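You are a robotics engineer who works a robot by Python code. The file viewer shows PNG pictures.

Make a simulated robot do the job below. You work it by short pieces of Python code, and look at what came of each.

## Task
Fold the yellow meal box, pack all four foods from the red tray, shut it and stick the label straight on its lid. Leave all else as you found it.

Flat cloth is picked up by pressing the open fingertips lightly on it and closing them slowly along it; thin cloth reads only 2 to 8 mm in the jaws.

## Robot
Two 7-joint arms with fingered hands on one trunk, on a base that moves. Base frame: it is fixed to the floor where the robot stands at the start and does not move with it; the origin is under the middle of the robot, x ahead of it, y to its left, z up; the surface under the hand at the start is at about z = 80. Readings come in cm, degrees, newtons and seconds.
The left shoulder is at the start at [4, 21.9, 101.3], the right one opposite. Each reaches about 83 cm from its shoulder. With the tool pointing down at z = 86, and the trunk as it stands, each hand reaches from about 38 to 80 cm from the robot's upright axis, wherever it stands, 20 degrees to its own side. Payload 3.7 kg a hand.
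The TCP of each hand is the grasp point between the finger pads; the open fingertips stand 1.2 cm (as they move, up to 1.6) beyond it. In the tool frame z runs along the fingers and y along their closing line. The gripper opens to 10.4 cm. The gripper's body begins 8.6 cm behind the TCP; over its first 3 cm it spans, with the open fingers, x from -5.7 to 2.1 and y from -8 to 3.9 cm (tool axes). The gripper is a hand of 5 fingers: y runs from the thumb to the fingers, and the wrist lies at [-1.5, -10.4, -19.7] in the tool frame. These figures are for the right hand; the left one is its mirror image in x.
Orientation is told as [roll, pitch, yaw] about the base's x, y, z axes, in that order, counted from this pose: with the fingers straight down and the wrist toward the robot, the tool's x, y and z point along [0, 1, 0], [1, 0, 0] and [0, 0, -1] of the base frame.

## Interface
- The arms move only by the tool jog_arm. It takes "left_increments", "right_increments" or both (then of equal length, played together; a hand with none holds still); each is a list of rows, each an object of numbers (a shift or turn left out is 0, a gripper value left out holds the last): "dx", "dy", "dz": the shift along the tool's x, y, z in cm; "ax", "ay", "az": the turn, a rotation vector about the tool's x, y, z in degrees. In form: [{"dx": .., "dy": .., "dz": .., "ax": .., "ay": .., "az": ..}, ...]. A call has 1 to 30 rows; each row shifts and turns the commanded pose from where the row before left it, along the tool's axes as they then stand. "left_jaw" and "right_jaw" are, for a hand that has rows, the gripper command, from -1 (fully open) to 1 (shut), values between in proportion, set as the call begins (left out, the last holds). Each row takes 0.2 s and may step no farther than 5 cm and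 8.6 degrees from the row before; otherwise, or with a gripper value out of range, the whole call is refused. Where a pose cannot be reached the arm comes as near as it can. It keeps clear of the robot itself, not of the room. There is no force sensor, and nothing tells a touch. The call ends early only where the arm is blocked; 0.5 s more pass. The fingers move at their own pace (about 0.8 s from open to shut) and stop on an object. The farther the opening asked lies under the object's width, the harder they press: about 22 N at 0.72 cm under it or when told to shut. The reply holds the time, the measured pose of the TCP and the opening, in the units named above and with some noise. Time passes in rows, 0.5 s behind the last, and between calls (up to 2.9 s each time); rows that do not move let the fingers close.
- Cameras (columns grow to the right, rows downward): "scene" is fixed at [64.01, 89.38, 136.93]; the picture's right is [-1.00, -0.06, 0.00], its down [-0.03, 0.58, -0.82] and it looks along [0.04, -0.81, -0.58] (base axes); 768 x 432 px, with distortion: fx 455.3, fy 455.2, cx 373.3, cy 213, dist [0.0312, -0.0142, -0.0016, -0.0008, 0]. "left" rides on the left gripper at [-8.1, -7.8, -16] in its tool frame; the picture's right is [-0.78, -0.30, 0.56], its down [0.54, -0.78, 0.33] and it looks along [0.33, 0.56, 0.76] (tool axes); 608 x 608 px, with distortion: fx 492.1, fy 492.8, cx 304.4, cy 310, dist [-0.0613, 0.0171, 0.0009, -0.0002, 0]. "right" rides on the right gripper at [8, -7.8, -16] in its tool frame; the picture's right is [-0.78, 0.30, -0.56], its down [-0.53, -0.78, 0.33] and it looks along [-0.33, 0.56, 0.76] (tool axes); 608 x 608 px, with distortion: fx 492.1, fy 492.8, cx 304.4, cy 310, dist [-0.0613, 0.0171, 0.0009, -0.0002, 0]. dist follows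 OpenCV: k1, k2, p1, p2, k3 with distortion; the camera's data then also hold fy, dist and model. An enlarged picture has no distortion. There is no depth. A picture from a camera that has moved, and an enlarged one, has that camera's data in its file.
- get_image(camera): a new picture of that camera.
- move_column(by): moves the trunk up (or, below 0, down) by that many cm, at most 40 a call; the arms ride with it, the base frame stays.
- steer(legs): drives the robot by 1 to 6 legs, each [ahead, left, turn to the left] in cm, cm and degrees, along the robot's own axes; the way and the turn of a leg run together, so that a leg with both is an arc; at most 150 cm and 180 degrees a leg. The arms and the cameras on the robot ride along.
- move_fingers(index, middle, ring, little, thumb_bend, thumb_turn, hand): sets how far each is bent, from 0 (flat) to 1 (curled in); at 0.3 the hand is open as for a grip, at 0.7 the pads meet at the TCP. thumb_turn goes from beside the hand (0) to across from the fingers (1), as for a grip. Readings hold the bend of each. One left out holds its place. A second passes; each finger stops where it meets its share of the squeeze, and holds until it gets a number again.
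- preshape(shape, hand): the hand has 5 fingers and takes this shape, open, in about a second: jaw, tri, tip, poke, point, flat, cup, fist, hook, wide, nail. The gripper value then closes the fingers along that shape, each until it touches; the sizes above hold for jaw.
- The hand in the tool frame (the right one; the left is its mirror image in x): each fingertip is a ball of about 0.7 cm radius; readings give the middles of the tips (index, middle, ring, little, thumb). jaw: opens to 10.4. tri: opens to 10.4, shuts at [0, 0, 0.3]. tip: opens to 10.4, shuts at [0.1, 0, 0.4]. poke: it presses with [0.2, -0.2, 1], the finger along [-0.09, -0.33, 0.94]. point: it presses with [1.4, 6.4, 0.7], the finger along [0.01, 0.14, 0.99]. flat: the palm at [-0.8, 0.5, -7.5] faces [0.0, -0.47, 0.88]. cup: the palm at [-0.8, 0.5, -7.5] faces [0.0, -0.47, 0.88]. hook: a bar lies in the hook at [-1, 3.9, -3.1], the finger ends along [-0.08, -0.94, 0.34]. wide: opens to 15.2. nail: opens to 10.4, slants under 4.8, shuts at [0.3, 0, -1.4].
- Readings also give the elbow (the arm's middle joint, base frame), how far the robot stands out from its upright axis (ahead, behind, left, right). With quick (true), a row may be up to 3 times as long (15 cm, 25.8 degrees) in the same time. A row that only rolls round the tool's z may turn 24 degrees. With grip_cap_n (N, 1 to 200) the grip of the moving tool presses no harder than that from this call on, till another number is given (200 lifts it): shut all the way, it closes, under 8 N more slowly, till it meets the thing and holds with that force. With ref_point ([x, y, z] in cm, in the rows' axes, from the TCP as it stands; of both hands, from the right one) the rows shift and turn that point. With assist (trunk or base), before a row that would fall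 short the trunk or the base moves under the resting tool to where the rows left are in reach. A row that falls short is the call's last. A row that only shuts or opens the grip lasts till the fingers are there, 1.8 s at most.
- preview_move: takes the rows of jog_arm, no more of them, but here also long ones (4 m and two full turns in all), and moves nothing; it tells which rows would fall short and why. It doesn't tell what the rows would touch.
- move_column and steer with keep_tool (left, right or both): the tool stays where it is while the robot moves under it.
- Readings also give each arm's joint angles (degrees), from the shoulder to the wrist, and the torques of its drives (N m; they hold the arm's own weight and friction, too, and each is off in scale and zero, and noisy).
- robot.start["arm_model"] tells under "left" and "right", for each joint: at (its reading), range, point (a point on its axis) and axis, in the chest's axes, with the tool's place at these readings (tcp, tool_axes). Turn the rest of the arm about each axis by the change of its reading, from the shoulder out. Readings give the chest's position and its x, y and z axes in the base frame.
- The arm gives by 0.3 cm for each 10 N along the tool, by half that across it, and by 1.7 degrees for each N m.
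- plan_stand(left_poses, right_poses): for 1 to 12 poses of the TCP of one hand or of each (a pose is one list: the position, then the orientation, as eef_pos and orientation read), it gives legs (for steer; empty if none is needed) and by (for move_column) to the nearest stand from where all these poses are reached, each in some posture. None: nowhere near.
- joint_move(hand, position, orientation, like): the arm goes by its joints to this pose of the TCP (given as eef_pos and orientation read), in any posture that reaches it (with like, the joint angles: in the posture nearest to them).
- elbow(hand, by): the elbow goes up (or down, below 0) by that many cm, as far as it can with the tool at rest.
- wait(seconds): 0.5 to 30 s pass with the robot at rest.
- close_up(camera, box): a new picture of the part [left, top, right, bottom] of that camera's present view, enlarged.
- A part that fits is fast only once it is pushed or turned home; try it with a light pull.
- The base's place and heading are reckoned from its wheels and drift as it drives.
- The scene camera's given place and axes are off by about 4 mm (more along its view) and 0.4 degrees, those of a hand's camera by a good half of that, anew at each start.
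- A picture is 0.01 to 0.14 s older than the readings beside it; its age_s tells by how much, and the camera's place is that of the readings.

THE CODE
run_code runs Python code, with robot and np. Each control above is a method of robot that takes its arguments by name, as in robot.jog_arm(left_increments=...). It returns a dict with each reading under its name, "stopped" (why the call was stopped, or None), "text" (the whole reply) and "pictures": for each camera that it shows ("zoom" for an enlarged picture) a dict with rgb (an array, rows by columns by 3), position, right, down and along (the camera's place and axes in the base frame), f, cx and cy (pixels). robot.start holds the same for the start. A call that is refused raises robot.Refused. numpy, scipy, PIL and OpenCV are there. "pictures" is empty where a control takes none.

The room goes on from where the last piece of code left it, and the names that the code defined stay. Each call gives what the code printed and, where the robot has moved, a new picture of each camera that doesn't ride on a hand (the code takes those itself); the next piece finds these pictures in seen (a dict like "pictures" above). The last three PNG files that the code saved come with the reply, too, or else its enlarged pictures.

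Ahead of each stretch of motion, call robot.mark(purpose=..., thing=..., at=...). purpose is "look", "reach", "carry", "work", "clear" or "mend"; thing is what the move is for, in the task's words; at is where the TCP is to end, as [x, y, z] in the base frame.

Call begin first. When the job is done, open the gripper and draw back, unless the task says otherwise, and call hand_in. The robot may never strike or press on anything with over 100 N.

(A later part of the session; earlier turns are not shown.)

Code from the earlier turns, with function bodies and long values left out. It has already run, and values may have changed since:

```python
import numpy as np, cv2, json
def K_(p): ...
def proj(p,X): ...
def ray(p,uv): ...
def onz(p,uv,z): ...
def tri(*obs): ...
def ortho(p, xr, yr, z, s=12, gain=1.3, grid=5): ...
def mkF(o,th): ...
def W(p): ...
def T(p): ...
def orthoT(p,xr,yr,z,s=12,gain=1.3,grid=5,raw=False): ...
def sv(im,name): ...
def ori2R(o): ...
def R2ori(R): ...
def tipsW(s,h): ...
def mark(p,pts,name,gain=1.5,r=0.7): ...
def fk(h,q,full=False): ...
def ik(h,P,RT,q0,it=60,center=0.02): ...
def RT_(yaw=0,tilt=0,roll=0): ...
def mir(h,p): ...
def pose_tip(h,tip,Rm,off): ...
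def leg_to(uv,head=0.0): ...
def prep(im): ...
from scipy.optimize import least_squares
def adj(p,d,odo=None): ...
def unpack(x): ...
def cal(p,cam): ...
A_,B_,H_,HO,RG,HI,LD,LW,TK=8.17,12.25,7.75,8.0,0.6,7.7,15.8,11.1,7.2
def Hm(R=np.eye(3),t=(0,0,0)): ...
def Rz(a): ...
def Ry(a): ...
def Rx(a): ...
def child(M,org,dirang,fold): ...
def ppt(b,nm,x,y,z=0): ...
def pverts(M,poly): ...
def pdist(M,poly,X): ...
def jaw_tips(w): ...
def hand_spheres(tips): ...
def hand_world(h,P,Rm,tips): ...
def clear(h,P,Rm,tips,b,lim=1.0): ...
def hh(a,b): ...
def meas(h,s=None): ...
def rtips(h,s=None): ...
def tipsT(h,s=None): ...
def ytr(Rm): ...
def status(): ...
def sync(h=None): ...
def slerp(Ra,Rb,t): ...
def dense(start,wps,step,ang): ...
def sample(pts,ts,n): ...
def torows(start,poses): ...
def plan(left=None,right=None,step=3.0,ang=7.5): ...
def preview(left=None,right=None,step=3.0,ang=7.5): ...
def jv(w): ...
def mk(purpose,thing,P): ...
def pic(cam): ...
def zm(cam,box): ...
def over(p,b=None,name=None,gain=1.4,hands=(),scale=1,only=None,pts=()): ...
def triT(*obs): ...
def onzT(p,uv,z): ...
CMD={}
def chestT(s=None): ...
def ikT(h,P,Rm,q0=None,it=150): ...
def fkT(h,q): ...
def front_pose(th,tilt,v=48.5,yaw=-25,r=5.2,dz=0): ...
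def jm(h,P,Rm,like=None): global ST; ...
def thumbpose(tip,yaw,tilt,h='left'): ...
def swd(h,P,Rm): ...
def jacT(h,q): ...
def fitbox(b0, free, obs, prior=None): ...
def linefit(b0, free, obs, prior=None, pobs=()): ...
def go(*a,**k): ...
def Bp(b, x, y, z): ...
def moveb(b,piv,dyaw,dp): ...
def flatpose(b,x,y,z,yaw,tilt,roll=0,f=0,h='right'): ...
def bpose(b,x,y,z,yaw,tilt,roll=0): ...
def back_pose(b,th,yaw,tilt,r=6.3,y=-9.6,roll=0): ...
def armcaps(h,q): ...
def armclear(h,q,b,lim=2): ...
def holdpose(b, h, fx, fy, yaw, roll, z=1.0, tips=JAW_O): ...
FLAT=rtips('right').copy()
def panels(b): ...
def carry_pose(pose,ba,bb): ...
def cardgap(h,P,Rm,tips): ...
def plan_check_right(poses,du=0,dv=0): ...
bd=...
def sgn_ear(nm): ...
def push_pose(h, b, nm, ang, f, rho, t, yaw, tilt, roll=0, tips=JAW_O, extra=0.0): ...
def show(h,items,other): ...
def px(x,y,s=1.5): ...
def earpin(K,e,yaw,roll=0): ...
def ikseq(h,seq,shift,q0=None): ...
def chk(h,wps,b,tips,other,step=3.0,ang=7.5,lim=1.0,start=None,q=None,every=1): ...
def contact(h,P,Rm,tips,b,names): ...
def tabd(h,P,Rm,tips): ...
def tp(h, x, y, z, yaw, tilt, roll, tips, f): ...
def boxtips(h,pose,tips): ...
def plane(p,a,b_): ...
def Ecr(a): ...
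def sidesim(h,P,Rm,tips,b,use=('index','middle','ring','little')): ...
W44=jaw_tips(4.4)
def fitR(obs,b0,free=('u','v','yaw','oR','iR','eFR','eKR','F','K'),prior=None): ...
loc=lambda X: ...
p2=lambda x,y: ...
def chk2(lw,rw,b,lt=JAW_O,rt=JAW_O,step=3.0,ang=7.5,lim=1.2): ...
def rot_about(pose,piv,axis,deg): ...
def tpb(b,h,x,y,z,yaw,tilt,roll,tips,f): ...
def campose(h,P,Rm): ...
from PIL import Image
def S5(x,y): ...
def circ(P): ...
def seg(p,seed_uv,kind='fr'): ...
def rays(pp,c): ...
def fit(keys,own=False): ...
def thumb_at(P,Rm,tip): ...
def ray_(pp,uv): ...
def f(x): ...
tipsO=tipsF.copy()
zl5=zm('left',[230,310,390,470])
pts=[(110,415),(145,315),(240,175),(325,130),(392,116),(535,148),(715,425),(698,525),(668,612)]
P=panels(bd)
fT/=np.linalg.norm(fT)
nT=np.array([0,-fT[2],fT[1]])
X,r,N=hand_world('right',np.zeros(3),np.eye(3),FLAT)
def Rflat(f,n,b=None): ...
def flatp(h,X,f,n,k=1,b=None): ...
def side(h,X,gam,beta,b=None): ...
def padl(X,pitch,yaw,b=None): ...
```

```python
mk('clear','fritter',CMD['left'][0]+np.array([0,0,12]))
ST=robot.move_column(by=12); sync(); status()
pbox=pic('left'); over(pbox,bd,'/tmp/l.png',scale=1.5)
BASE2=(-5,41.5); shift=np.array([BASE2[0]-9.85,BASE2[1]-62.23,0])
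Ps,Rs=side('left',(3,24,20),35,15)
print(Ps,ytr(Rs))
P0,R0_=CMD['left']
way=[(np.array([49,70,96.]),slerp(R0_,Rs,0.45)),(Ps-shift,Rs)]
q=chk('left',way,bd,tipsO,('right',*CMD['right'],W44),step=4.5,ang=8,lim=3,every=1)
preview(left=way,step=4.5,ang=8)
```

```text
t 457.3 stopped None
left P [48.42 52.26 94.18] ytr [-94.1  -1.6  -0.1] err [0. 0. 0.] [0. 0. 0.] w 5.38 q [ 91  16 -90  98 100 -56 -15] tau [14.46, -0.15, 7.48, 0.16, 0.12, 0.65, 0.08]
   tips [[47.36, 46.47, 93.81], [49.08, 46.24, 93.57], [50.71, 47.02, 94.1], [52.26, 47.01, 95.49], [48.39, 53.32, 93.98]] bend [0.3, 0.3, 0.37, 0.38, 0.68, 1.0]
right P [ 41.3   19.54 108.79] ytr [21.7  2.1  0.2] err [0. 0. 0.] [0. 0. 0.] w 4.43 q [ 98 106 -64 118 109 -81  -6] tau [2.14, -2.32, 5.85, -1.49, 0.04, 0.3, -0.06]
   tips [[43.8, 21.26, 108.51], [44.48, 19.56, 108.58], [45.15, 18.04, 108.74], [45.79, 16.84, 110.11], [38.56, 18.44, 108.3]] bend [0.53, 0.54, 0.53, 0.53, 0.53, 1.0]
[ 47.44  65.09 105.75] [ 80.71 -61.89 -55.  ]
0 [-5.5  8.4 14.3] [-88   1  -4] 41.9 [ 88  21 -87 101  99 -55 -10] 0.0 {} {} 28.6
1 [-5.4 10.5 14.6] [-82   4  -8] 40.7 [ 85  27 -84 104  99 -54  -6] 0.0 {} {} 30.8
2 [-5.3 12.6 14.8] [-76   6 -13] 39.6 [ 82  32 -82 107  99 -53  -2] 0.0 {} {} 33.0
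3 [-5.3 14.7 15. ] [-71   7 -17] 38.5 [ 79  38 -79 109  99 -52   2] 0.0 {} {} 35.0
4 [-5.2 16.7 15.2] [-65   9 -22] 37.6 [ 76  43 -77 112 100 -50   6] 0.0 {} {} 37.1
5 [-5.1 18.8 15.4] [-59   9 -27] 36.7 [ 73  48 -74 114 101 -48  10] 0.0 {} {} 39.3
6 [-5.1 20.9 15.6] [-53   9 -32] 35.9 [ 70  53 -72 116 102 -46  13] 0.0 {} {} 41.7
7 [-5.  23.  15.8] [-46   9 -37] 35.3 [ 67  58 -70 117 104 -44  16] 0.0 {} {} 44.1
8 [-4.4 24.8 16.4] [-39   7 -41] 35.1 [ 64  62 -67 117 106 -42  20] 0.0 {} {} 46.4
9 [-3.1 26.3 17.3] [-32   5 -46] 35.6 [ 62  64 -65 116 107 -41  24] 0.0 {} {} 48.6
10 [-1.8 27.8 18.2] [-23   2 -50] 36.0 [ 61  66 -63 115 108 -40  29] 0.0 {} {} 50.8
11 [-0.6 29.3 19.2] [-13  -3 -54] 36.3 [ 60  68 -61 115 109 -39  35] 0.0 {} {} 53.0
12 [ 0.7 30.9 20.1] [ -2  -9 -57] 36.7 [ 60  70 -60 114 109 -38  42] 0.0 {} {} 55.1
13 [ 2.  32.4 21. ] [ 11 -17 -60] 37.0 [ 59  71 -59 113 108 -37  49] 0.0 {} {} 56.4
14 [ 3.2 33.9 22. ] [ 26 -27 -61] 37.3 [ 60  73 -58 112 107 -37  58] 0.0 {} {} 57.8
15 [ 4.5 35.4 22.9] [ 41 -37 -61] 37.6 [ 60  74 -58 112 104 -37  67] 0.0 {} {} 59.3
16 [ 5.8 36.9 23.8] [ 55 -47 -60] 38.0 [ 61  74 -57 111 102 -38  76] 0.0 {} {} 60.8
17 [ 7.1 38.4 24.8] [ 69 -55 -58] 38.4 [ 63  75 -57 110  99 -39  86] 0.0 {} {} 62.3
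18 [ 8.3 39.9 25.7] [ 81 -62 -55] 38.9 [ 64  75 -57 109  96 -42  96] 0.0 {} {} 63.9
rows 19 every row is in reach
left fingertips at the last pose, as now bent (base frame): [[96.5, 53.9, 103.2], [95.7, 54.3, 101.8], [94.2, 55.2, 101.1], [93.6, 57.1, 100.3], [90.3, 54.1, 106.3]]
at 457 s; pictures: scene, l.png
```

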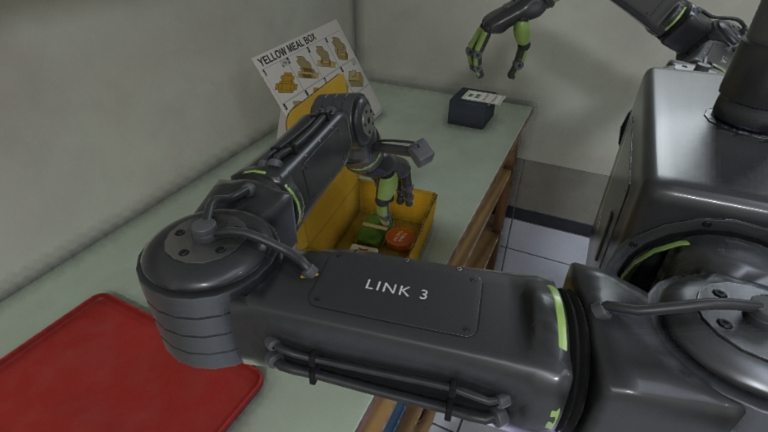

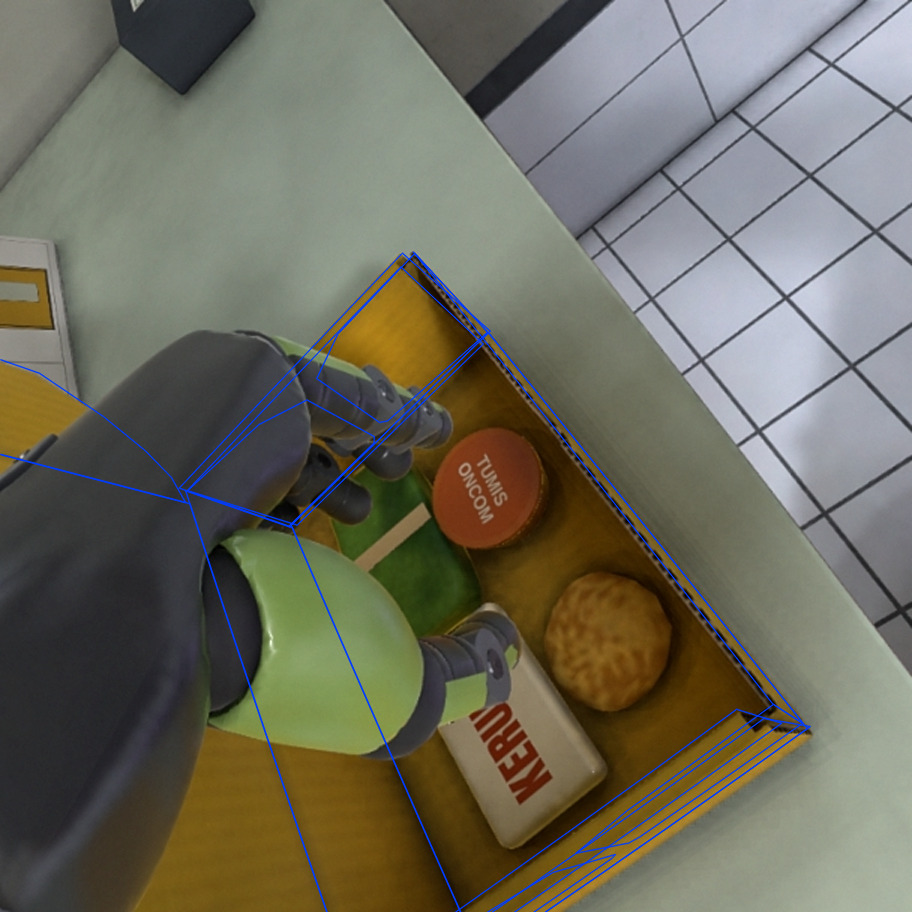

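```python
zd=zm('scene',[430,75,520,140]); over(zd,None,'/tmp/zd.png',scale=1.5)
mk('reach','dust flaps of the lid',Ps)
go(left=way,step=4.5,ang=8,quiet=True)
leg=leg_to(BASE2); print(leg)
ST=robot.steer(legs=[leg]); sync(); status()
print(T(list(ST['robot x, y, heading'][:2])+[0]),ST['robot x, y, heading'],ST['stands out'])
pl=pic('left'); over(pl,bd,'/tmp/l.png',scale=1.5)
pr=pic('right'); over(pr,bd,'/tmp/r.png',scale=1.5)
```

```text
[-14.841481971653524, -20.749827780776208, 0.10000000000000142]
t 464.2 stopped None
left P [ 47.52  64.9  105.83] ytr [ 80.4 -61.8 -55.2] err [0. 0. 0.] [0. 0. 0.] w 5.46 q [ 90  77 -87 109 102 -35  94] tau [10.0, -0.78, 7.31, 0.65, -0.07, 1.0, 0.05]
   tips [[52.57, 66.67, 103.35], [51.74, 66.66, 101.81], [50.01, 66.97, 101.12], [48.7, 68.36, 100.3], [46.8, 64.18, 106.34]] bend [0.3, 0.3, 0.37, 0.38, 0.68, 1.0]
right P [ 26.5   -1.43 109.02] ytr [21.8  2.1  0.2] err [0. 0. 0.] [0. 0. 0.] w 4.43 q [ 97 106 -64 117 109 -81  -6] tau [1.92, -1.49, 5.42, -1.56, -0.05, 0.47, -0.08]
   tips [[28.99, 0.29, 108.74], [29.67, -1.4, 108.81], [30.35, -2.92, 108.97], [30.99, -4.13, 110.34], [23.76, -2.53, 108.53]] bend [0.53, 0.54, 0.53, 0.53, 0.53, 1.0]
[-5.13 41.56  0.  ] [11.66, 40.22, -22.9] [59.1, 36.2, 58.7, 59.1]
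at 464 s; pictures: scene, zd.png, l.png, r.png
```

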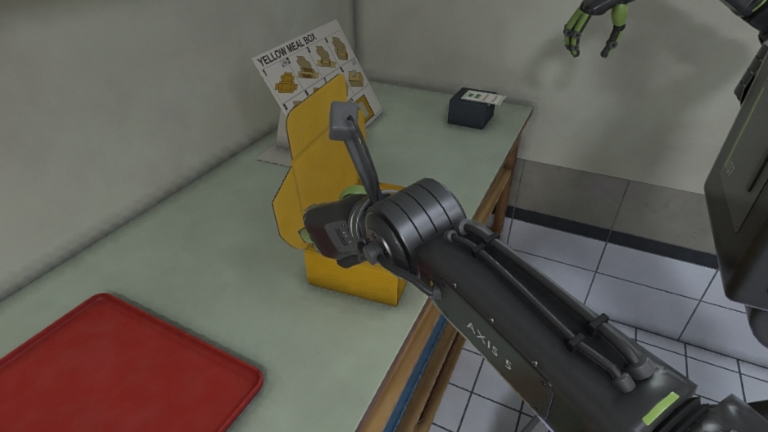

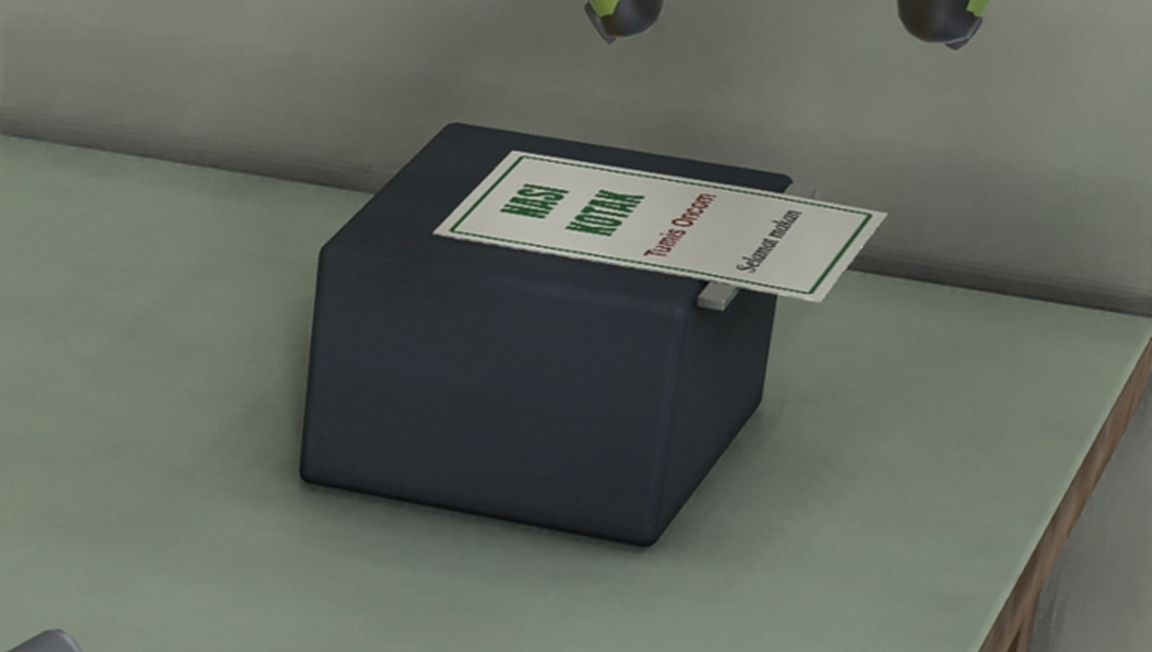

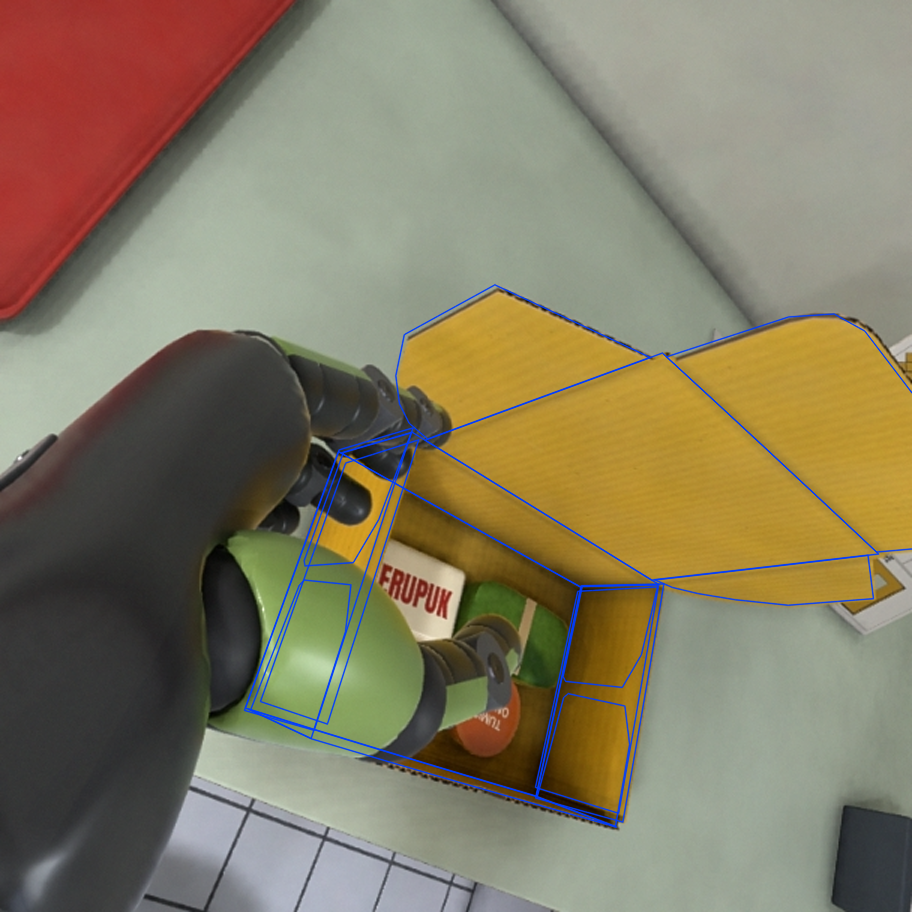

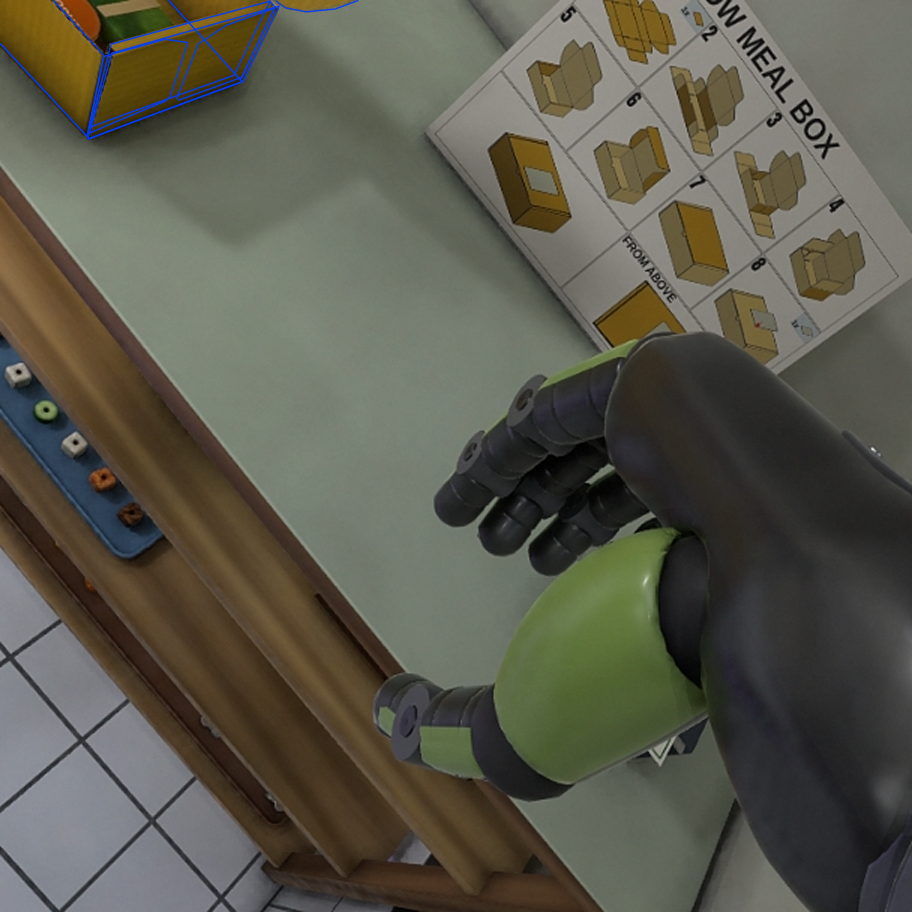

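```python
zc1=zm('right',[300,40,560,260]); im=Image.fromarray(np.clip(zc1['rgb']*1.5,0,255).astype(np.uint8)).resize((1000,1000),Image.LANCZOS).rotate(52,expand=True,resample=Image.BICUBIC); im.save('/tmp/c1.png')
zc2_=zm('scene',[330,60,400,140]); over(zc2_,None,'/tmp/c2.png',scale=1.5)
```

```text
at 464 s; pictures: c1.png, c2.png
```

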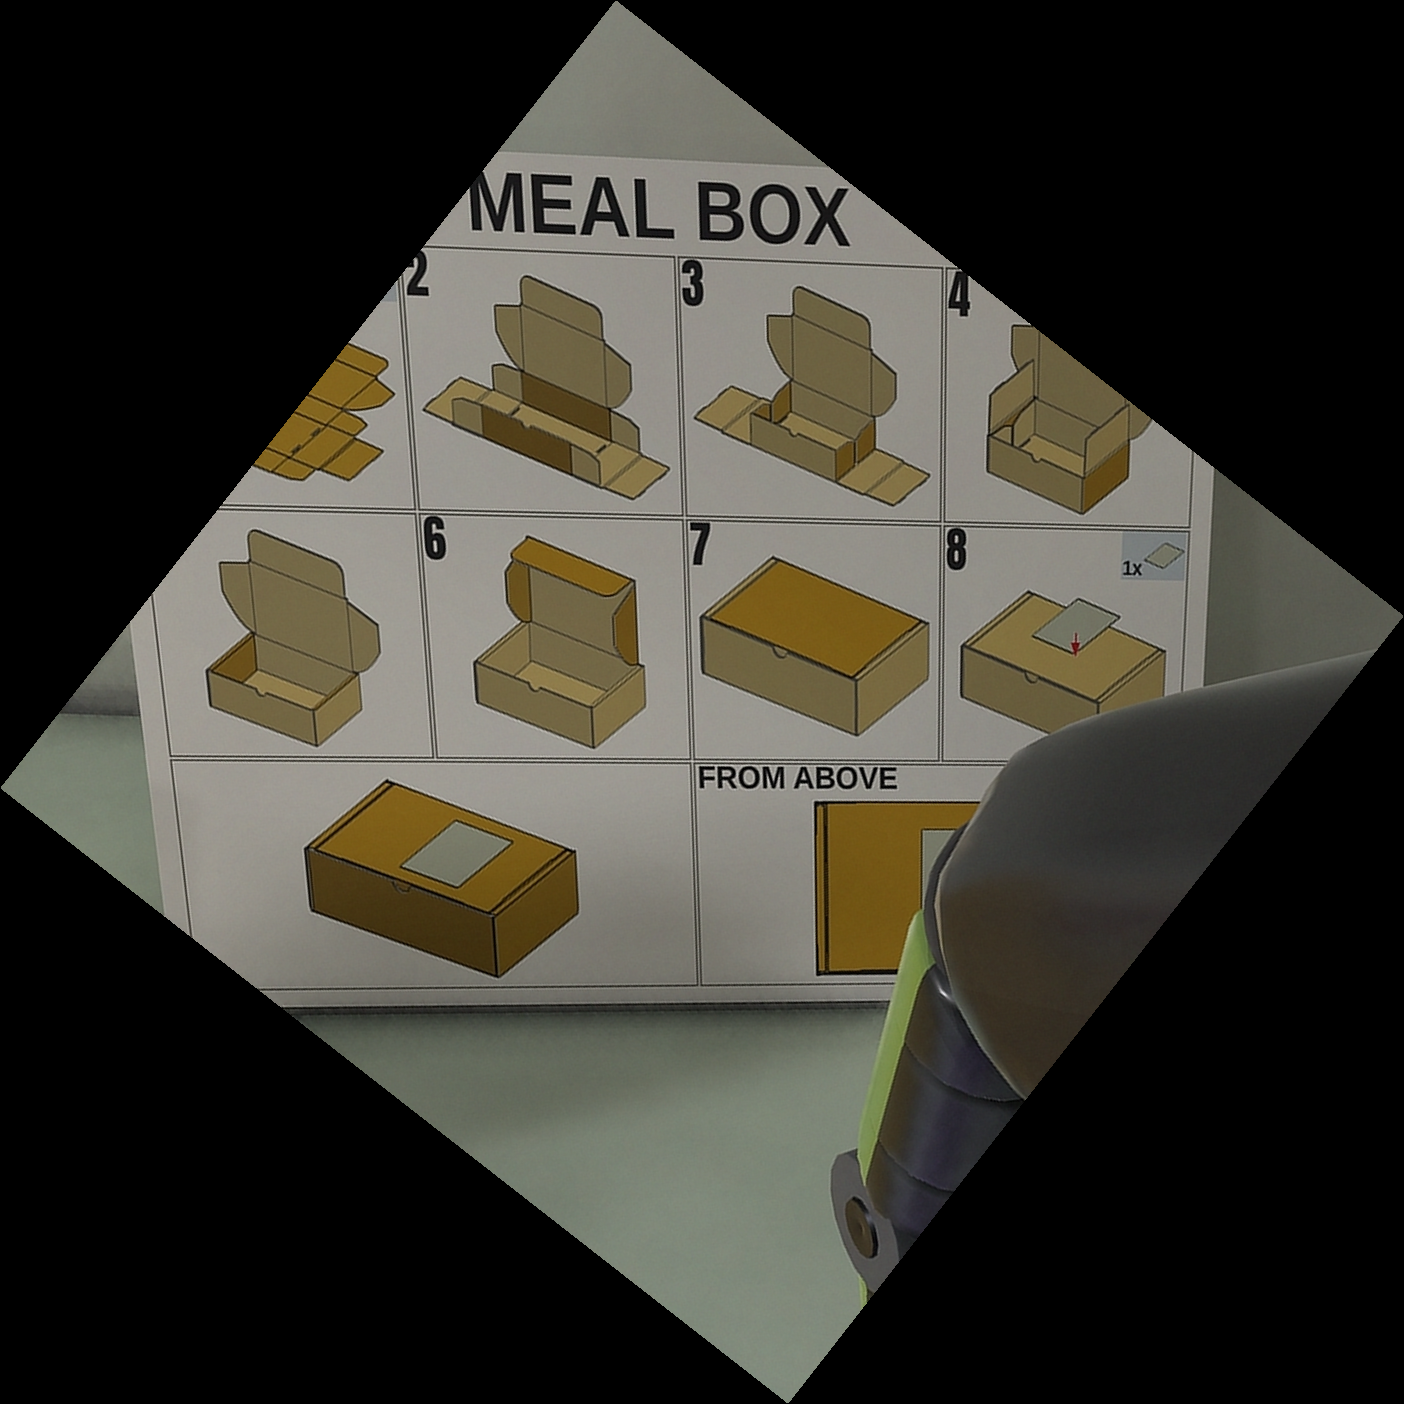

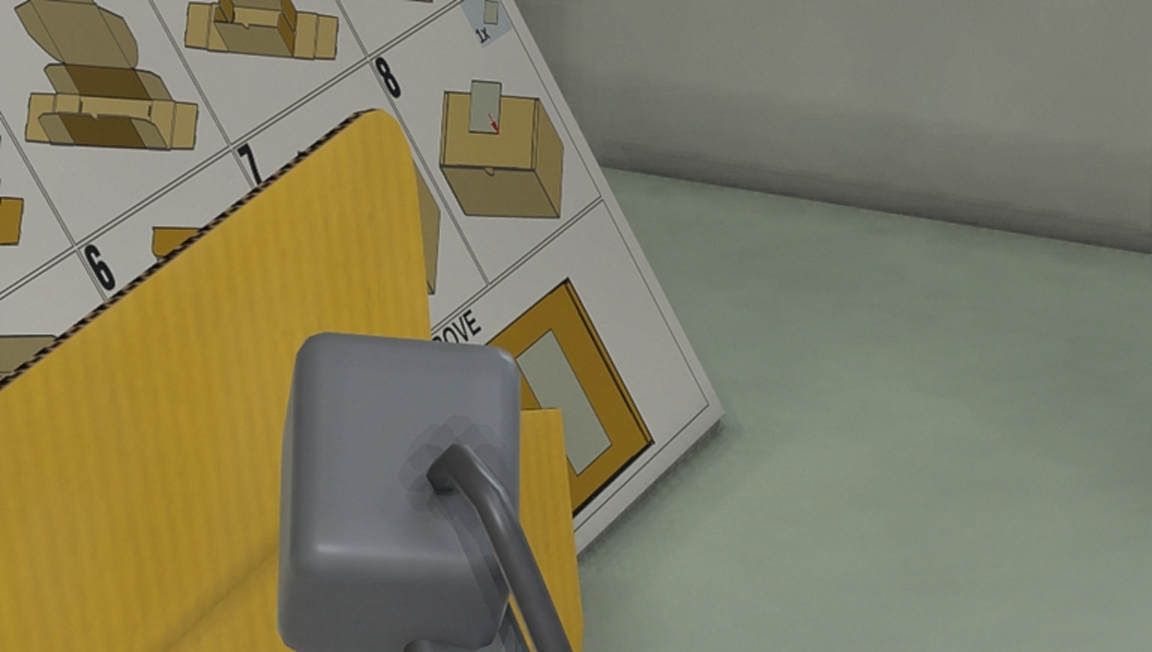

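```python
def touch_y(h,b,xt,zt,gam,beta,nm=None):
    nm=nm or ('dL' if h=='left' else 'dR'); M,poly=panels(b)[nm]; y=26.0
    for i in range(80):
        P,Rm=side(h,(xt,y,zt),gam,beta,b); X,r,N=hand_world(h,P,Rm,FLAT); d=pdist(M,poly,X)-r; k=d.argmin()
        if d[k]<0.02 or y<9: break
        y-=min(d[k],1.0)
    l=(X[k]-M[:3,3])@M[:3,:3]
    return round(y,2),N[k],np.round(l[:2],1)
for de,be in [(0,0),(15,0),(30,0),(45,2),(60,5),(75,9),(90,12)]:
    b=dict(bd,dL=de,dR=de); xe=loc(ppt(b,'dL',7,-10))[0]
    print(de,round(xe,2),touch_y('left',b,xe+3,17.5,30,be),touch_y('right',b,xe+3,17.5,30,be))
lw=[side('left',(9,22.5,18.6),30,4),side('left',(12,19.6,18.2),30,0)]
Pr,Rr=CMD['right']; Pm_,Rm_=side('right',(0,27,22),30,6)
rw=[(Pm_,Rm_),side('right',(9,22.5,18.6),30,4),side('right',(12,19.6,18.2),30,0)]
chk2(lw,rw,bd,FLAT,FLAT,step=4,ang=8,lim=2.5)
preview(lw,rw,step=4,ang=8)
```

```text
0 8.93 (np.float64(18.25), 'middle_m', array([  7.9, -11.5])) (np.float64(18.25), 'middle_m', array([ 7.9, 11.5]))
15 7.12 (np.float64(18.01), 'middle_m', array([  7.8, -11.4])) (np.float64(18.01), 'middle_m', array([ 7.8, 11.4]))
30 5.44 (np.float64(17.31), 'middle_m', array([  7.7, -11.3])) (np.float64(17.31), 'middle_m', array([ 7.7, 11.3]))
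45 3.99 (np.float64(16.08), 'middle_m', array([  7.4, -11.1])) (np.float64(16.08), 'middle_m', array([ 7.4, 11.1]))
60 2.88 (np.float64(14.48), 'middle_m', array([  7.2, -11.1])) (np.float64(14.48), 'middle_m', array([ 7.2, 11.1]))
75 2.19 (np.float64(12.92), 'middle_tip', array([ 4. , -9.4])) (np.float64(12.92), 'middle_tip', array([4. , 9.4]))
90 1.95 (np.float64(11.9), 'middle_tip', array([ 3.9, -9.4])) (np.float64(11.9), 'middle_tip', array([3.9, 9.4]))
0 [-3.8 19.3 25.6] 39.1 0.0 {} | [-30.  -42.5  28.8] 0.0 {} 64.9
1 [-3.2 19.  25.4] 39.2 0.0 {} | [-27.9 -40.6  28.7] 0.0 {} 63.2
2 [-2.5 18.7 25.1] 39.3 0.0 {} | [-25.9 -38.7  28.5] 0.0 {} 61.7
3 [-1.8 18.5 24.9] 39.4 0.0 {} | [-23.8 -36.8  28.4] 0.0 {} 60.2
4 [-1.2 18.2 24.7] 39.5 0.0 {} | [-21.7 -34.9  28.2] 0.0 {} 58.7
5 [-0.5 17.9 24.5] 39.7 0.0 {} | [-19.7 -33.   28. ] 0.0 {} 57.3
6 [ 0.2 17.6 24.3] 39.8 0.0 {} | [-17.6 -31.2  27.9] 0.0 {} 55.9
7 [ 0.8 17.4 24.1] 40.0 0.0 {} | [-15.6 -29.3  27.8] 0.0 {} 54.6
8 [ 1.5 17.1 23.9] 40.2 0.0 {} | [-13.5 -27.4  27.6] 0.0 {} 53.1
9 [ 2.1 16.7 23.7] 40.5 0.0 {} | [-11.4 -25.5  27.4] 0.0 {} 51.4
10 [ 2.6 16.2 23.6] 40.7 0.0 {} | [ -9.4 -23.6  27.3] 0.0 {} 49.4
11 [ 3.2 15.7 23.6] 41.0 0.0 {} | [ -7.3 -21.7  27.1] 0.0 {} 47.3
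12 [ 3.7 15.1 23.5] 41.3 0.0 {'dL': ('middle_d', 2.4)} | [ -4.  -20.   25.9] 0.0 {} 45.4
13 [ 4.2 14.6 23.5] 41.6 0.0 {'dL': ('middle_m', 2.0)} | [ -0.7 -18.3  24.7] 0.0 {} 43.1
14 [ 4.8 14.1 23.4] 41.9 0.0 {'dL': ('middle_m', 1.7)} | [  2.5 -16.3  23.7] 0.0 {} 40.3
15 [ 5.3 13.6 23.3] 42.2 0.0 {'dL': ('middle_m', 1.4)} | [  5.3 -13.6  23.3] 0.0 {'dR': ('middle_m', 1.3)} 36.6
rows 16 every row is in reach
left fingertips at the last pose, as now bent (base frame): [[82.3, 33.2, 101.2], [81.5, 33.4, 99.7], [79.9, 33.8, 98.9], [78.9, 35.5, 98.0], [76.1, 31.8, 103.9]]
right fingertips at the last pose, as now bent (base frame): [[70.8, 4.7, 102.3], [70.0, 4.8, 100.9], [69.1, 4.9, 99.4], [67.7, 4.0, 98.4], [67.0, 8.7, 104.4]]
at 464 s; pictures: scene
```

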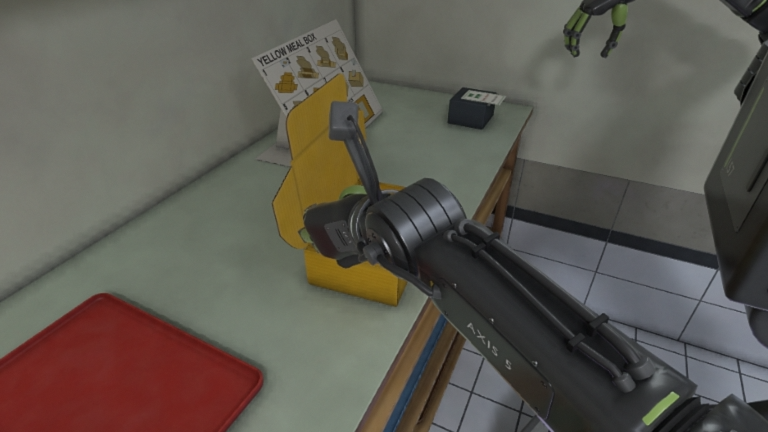

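```python
ST=robot.preshape(shape='flat',hand='left'); ST=robot.preshape(shape='flat',hand='right')
mk('reach','dust flaps of the lid',lw[-1][0])
go(left=lw,right=rw,step=4,ang=8,quiet=True,grip_cap_n=200); status()
print([loc(t).round(2).tolist() for t in tipsT('left')]); print([loc(t).round(2).tolist() for t in tipsT('right')])
pl=pic('left'); over(pl,bd,'/tmp/l.png',scale=1.5)
pr=pic('right'); over(pr,bd,'/tmp/r.png',scale=1.5)
```

```text
t 469.8 stopped None
left P [ 57.94  60.08 103.3 ] ytr [ 95.8 -62.1 -60. ] err [ 0.04  0.19 -0.08] [-0.1 -0.  -0.1] w 0.0 q [ 83  58 -85 101  52 -33 143] tau [12.96, 1.09, 7.62, 0.67, -0.61, 0.84, -0.13]
   tips [[64.21, 66.81, 100.62], [63.95, 67.29, 98.13], [62.07, 67.1, 96.7], [58.88, 66.58, 96.22], [61.59, 67.27, 105.37]] bend [0.02, 0.01, 0.01, 0.03, 0.7, 0.0]
right P [ 60.5   33.03 103.22] ytr [-83.2 -61.   60. ] err [-0.08  0.09 -0.16] [-0.4 -0.1  0.3] w 0.0 q [ 80  43 -80  90  63 -32 126] tau [11.66, -0.27, 7.22, 0.11, -0.45, 0.45, -0.2]
   tips [[67.9, 27.49, 100.59], [68.04, 27.03, 98.22], [66.03, 26.79, 96.65], [62.83, 26.41, 95.98], [65.58, 26.66, 105.32]] bend [0.01, 0.0, 0.0, 0.0, 0.32, 0.0]
[[12.28, 19.8, 20.57], [12.07, 20.31, 18.08], [10.18, 20.3, 16.65], [6.96, 20.1, 16.17], [9.72, 20.52, 25.32]]
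[[12.04, -19.7, 20.54], [12.13, -20.16, 18.17], [10.11, -20.2, 16.6], [6.89, -20.26, 15.93], [9.65, -20.29, 25.27]]
at 470 s; pictures: scene, l.png, r.png
```

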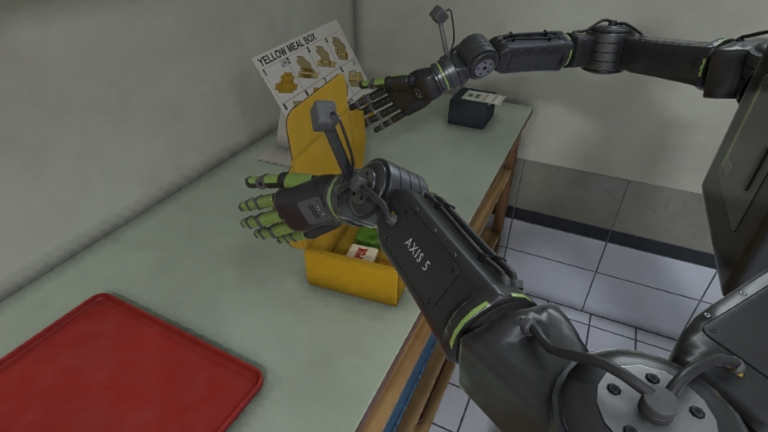

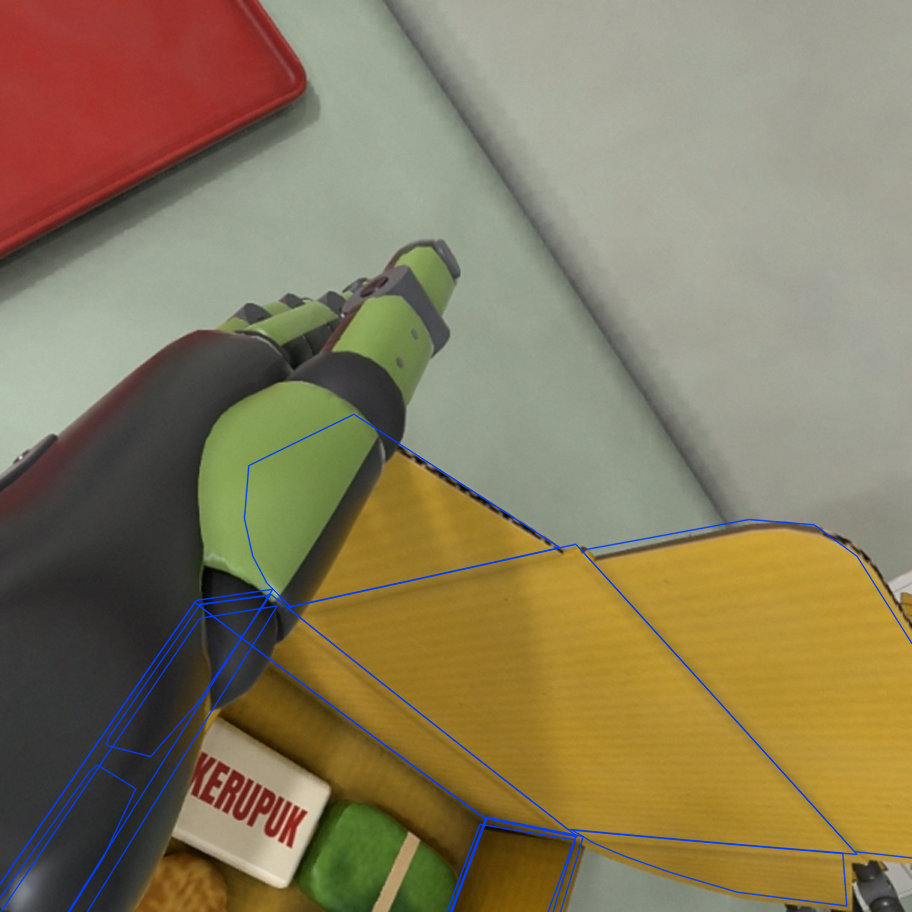

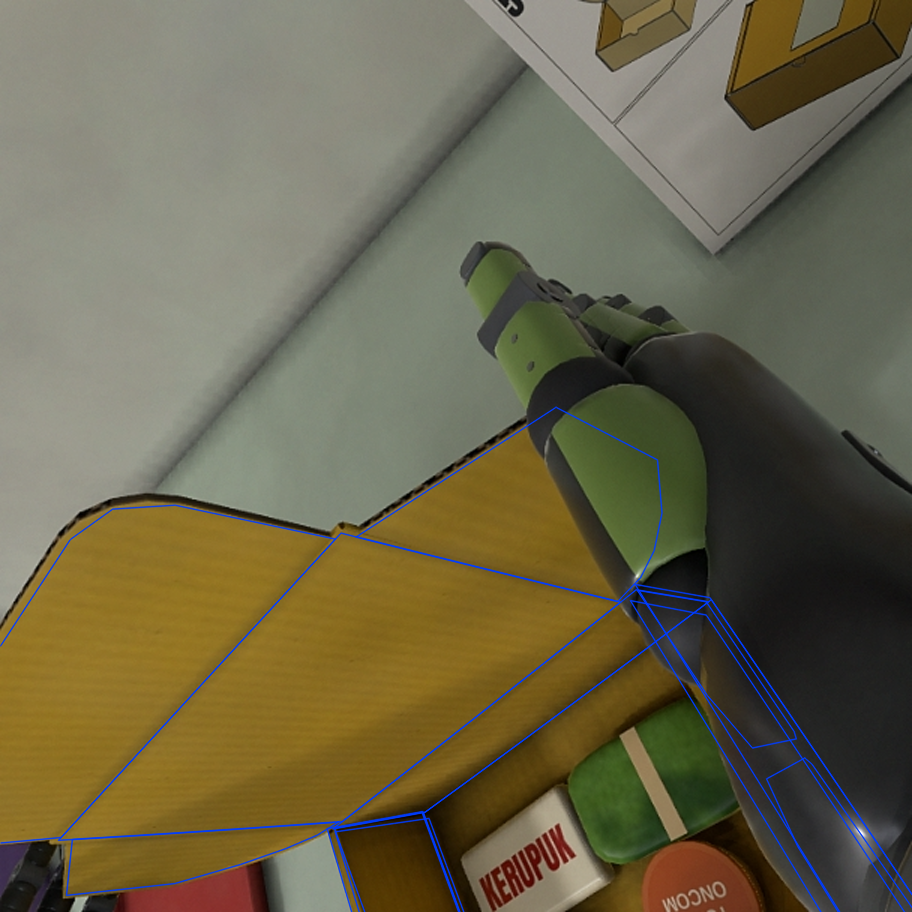

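```python
FLAT0=FLAT
FLAT=(np.array(ST['left_fingertips'])*np.array([-1,1,1])+np.array(ST['right_fingertips']))/2; print(FLAT.round(2))
obs=[(pl,'L',LD,11.1,px(581,549)),(pr,'L',LD,-11.1,px(343,527)),(pr,'L',LD,11.1,px(60,840)),(pl,'L',LD,-11.1,px(853,855)),(pl,'K',H_,-12.05,px(578,838)),(pr,'K',H_,12.05,px(333,826))]
b1=fitbox(bd,['u','v','yaw','L'],obs); bd.update(b1)
TAB={}
for de,be in [(0,0),(15,0),(30,0),(45,2),(60,5),(75,9),(90,12)]:
    b=dict(bd,dL=de,dR=de); xe=loc(ppt(b,'dL',7,-10))[0]
    TAB[de]=(xe+3,touch_y('left',b,xe+3,17.5,30,be)[0],be)
    print(de,round(xe,2),touch_y('left',b,xe+3,17.5,30,be))
```

```text
[[ 1.1   9.32 -2.03]
 [-1.04 10.56 -1.9 ]
 [-3.32  9.73 -2.36]
 [-5.42  7.48 -3.46]
 [ 3.96  5.64 -4.73]]
{'u': 53.99, 'v': 45.71, 'yaw': 5.75, 'L': -4.28} res cm [0.08 0.07 0.07 0.21 0.06 0.09]
0 8.92 (np.float64(18.66), 'ring_d', array([ 7.7, -8.7]))
15 7.11 (np.float64(18.42), 'ring_d', array([ 7.6, -8.6]))
30 5.43 (np.float64(17.71), 'ring_d', array([ 7.4, -8.5]))
45 3.98 (np.float64(16.5), 'ring_d', array([ 7.2, -8.3]))
60 2.87 (np.float64(14.91), 'ring_d', array([ 6.9, -8.3]))
75 2.17 (np.float64(13.47), 'index_tip', array([  4.3, -11.8]))
90 1.94 (np.float64(12.38), 'index_tip', array([  4.2, -11.8]))
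at 470 s; pictures: none, as the robot has not moved
```

```python
def both(path,**k):
    go(left=[(*side('left',p[:3],p[3],p[4]),p[5]) for p in path],right=[(*side('right',p[:3],p[3],p[4]),p[5]) for p in path],quiet=True,**k)
def look2(b=None):
    global pl,pr
    print('L',[loc(t).round(1).tolist() for t in tipsT('left')[:3]],'R',[loc(t).round(1).tolist() for t in tipsT('right')[:3]],ST['stopped'])
    pl=pic('left'); over(pl,b or bd,'/tmp/l.png',scale=1.5)
    pr=pic('right'); over(pr,b or bd,'/tmp/r.png',scale=1.5)
mk('work','dust flaps of the lid',side('left',(5,11.8,17.5),30,12)[0])
both([(11.9,18.3,18.1,30,0,1.0),(9.7,17.5,17.5,30,0,0.6)])
status(); look2(dict(bd,dL=20,dR=20))
```

```text
t 471.7 stopped None
left P [ 56.04  57.17 102.67] ytr [ 94.7 -60.7 -60.2] err [0.22 0.38 0.01] [ 0.6 -0.1  0.1] w 0.0 q [ 82  57 -84 107  43 -38 152] tau [11.05, -0.87, 6.61, 2.49, -0.12, 1.04, 0.05]
   tips [[62.17, 64.16, 100.06], [62.09, 64.57, 97.63], [60.29, 64.86, 96.23], [56.88, 63.62, 95.62], [59.67, 64.34, 104.83]] bend [0.01, 0.0, 0.0, 0.04, 0.7, 0.0]
right P [ 58.    35.25 102.54] ytr [-83.1 -60.8  60.1] err [ 0.01  0.04 -0.12] [-0.6 -0.1  0.1] w 0.0 q [ 79  44 -80  96  53 -36 136] tau [9.74, -0.58, 6.54, 1.59, -0.09, 0.54, -0.1]
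   tips [[65.39, 29.69, 99.93], [65.52, 29.23, 97.54], [63.65, 28.65, 96.07], [60.32, 28.62, 95.31], [63.06, 28.88, 104.66]] bend [0.01, 0.0, 0.0, 0.0, 0.32, 0.0]
L [[10.0, 17.5, 20.0], [10.0, 18.0, 17.6], [8.2, 18.4, 16.2]] R [[9.7, -17.1, 19.9], [9.8, -17.6, 17.5], [7.9, -17.9, 16.0]] None
at 472 s; pictures: scene, l.png, r.png
```

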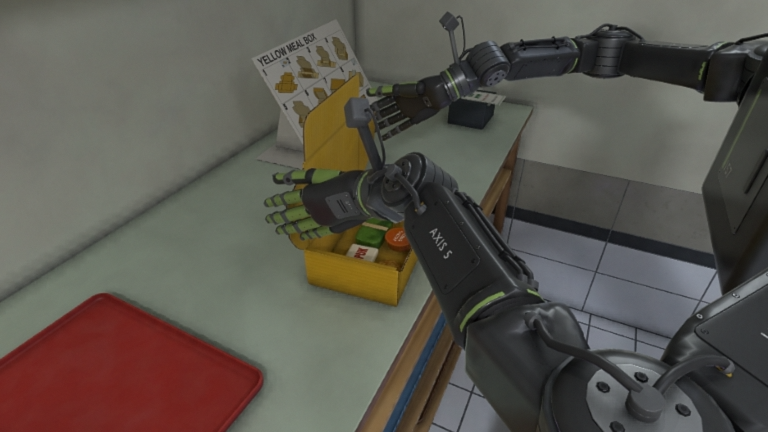

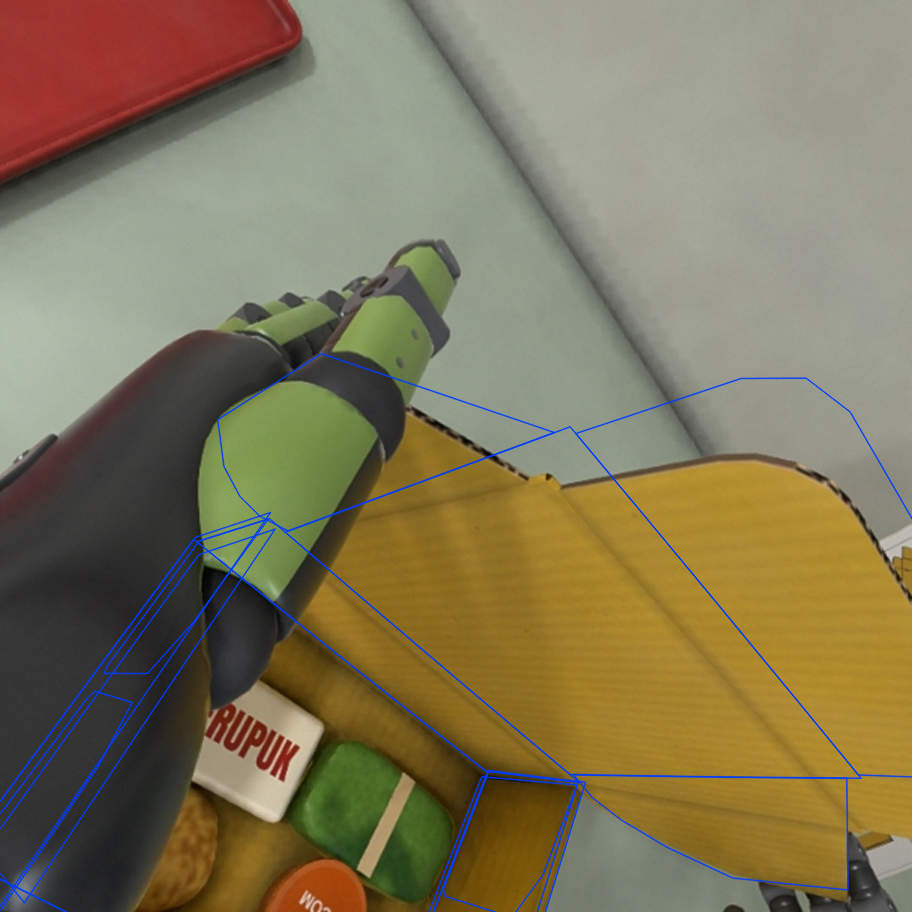

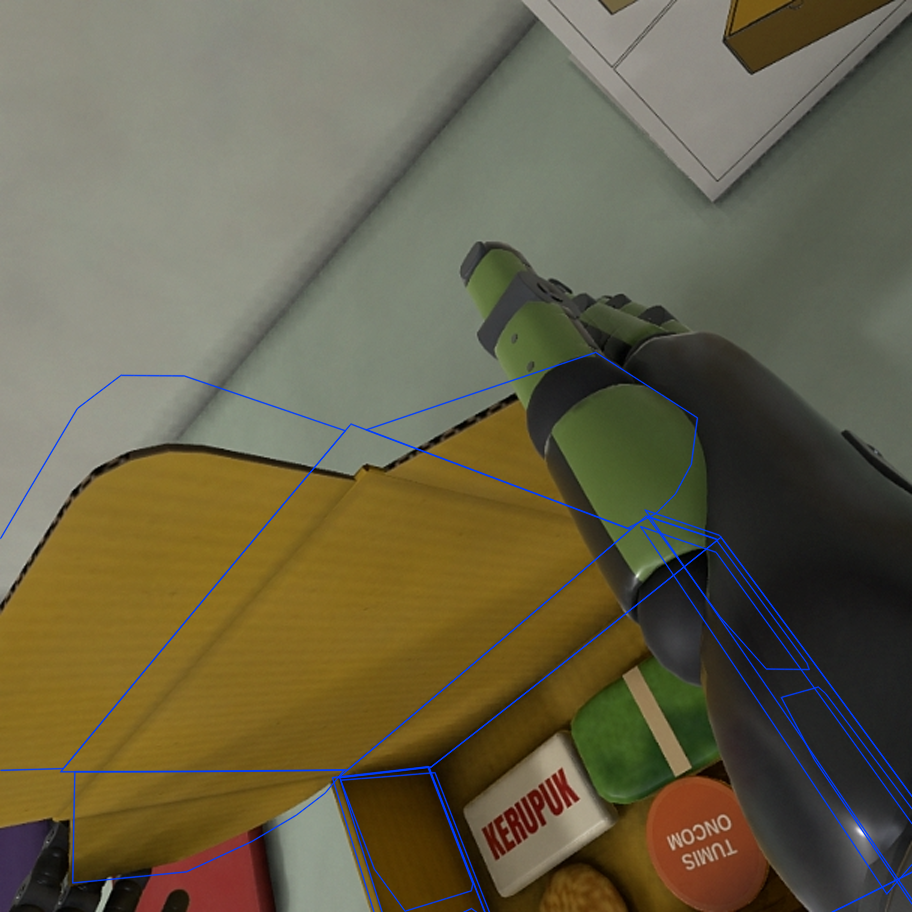

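```python
def edgefit(b0,free,pts,lines,prior=None):
    # pts as fitbox; lines: (pic,panel,(x1,y1),(x2,y2),uv) a pixel on that edge
    def f(x):
        b=dict(b0,**dict(zip(free,x))); P=panels(b); r=[]
        for p,nm,xx,yy,uv in pts:
            X=W((P[nm][0]@np.array([xx,yy,0,1]))[:3]); d=(X-p['position'])@np.array(p['along'])
            r+=list((proj(p,X)[0]-np.array(uv))*d/p['f']/0.15)
        for p,nm,a,c,uv in lines:
            A=(P[nm][0]@np.array([*a,0,1]))[:3]; B=(P[nm][0]@np.array([*c,0,1]))[:3]
            o=T(p['position']); zt=o[2]-10 if True else 0
            d=onzT(p,uv,zt)-o; d/=np.linalg.norm(d); n=np.cross(d,B-A); r.append((A-o)@n/np.linalg.norm(n)/0.1)
        for k,xv in zip(free,x): r.append((xv-b0[k])/(prior or {}).get(k,50))
        return np.array(r)
    so=least_squares(f,[b0[k] for k in free],loss='soft_l1'); b=dict(b0,**dict(zip(free,[float(v) for v in so.x])))
    print({k:round(b[k],2) for k in free},'res',np.round(so.fun[:-len(free)]*0.15,2)); return b
pts=[(pl,'L',LD,11.1,px(548,478)),(pr,'L',LD,-11.1,px(368,468)),(pl,'K',H_,-12.05,px(579,783)),(pr,'K',H_,12.05,px(336,778)),(pl,'dR',7,12.8,px(848,897)),(pr,'dL',7,-12.8,px(70,880))]
lines=[(pl,'dL',(7,-12.8),(0,-15.2),px(412,412)),(pl,'dL',(7,-12.8),(0,-15.2),px(525,479)),(pr,'dR',(7,12.8),(0,15.2),px(515,399)),(pr,'dR',(7,12.8),(0,15.2),px(390,466))]
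b1=edgefit(dict(bd,L=6),['u','v','yaw','L','dL','dR'],pts,lines,prior={'u':0.3,'v':0.3,'yaw':1})
over(pl,b1,'/tmp/l.png',scale=1.5); over(pr,b1,'/tmp/r.png',scale=1.5)
```

```text
{'u': 53.96, 'v': 45.57, 'yaw': 6.23, 'L': 2.84, 'dL': 3.85, 'dR': 8.75} res [ 0.05  0.04  0.09 -0.02  0.05 -0.08  0.19  0.06 -0.09 -0.07  0.15  0.08 -0.2  -0.08 -0.05 -0.11]
at 472 s; pictures: l.png, r.png
```

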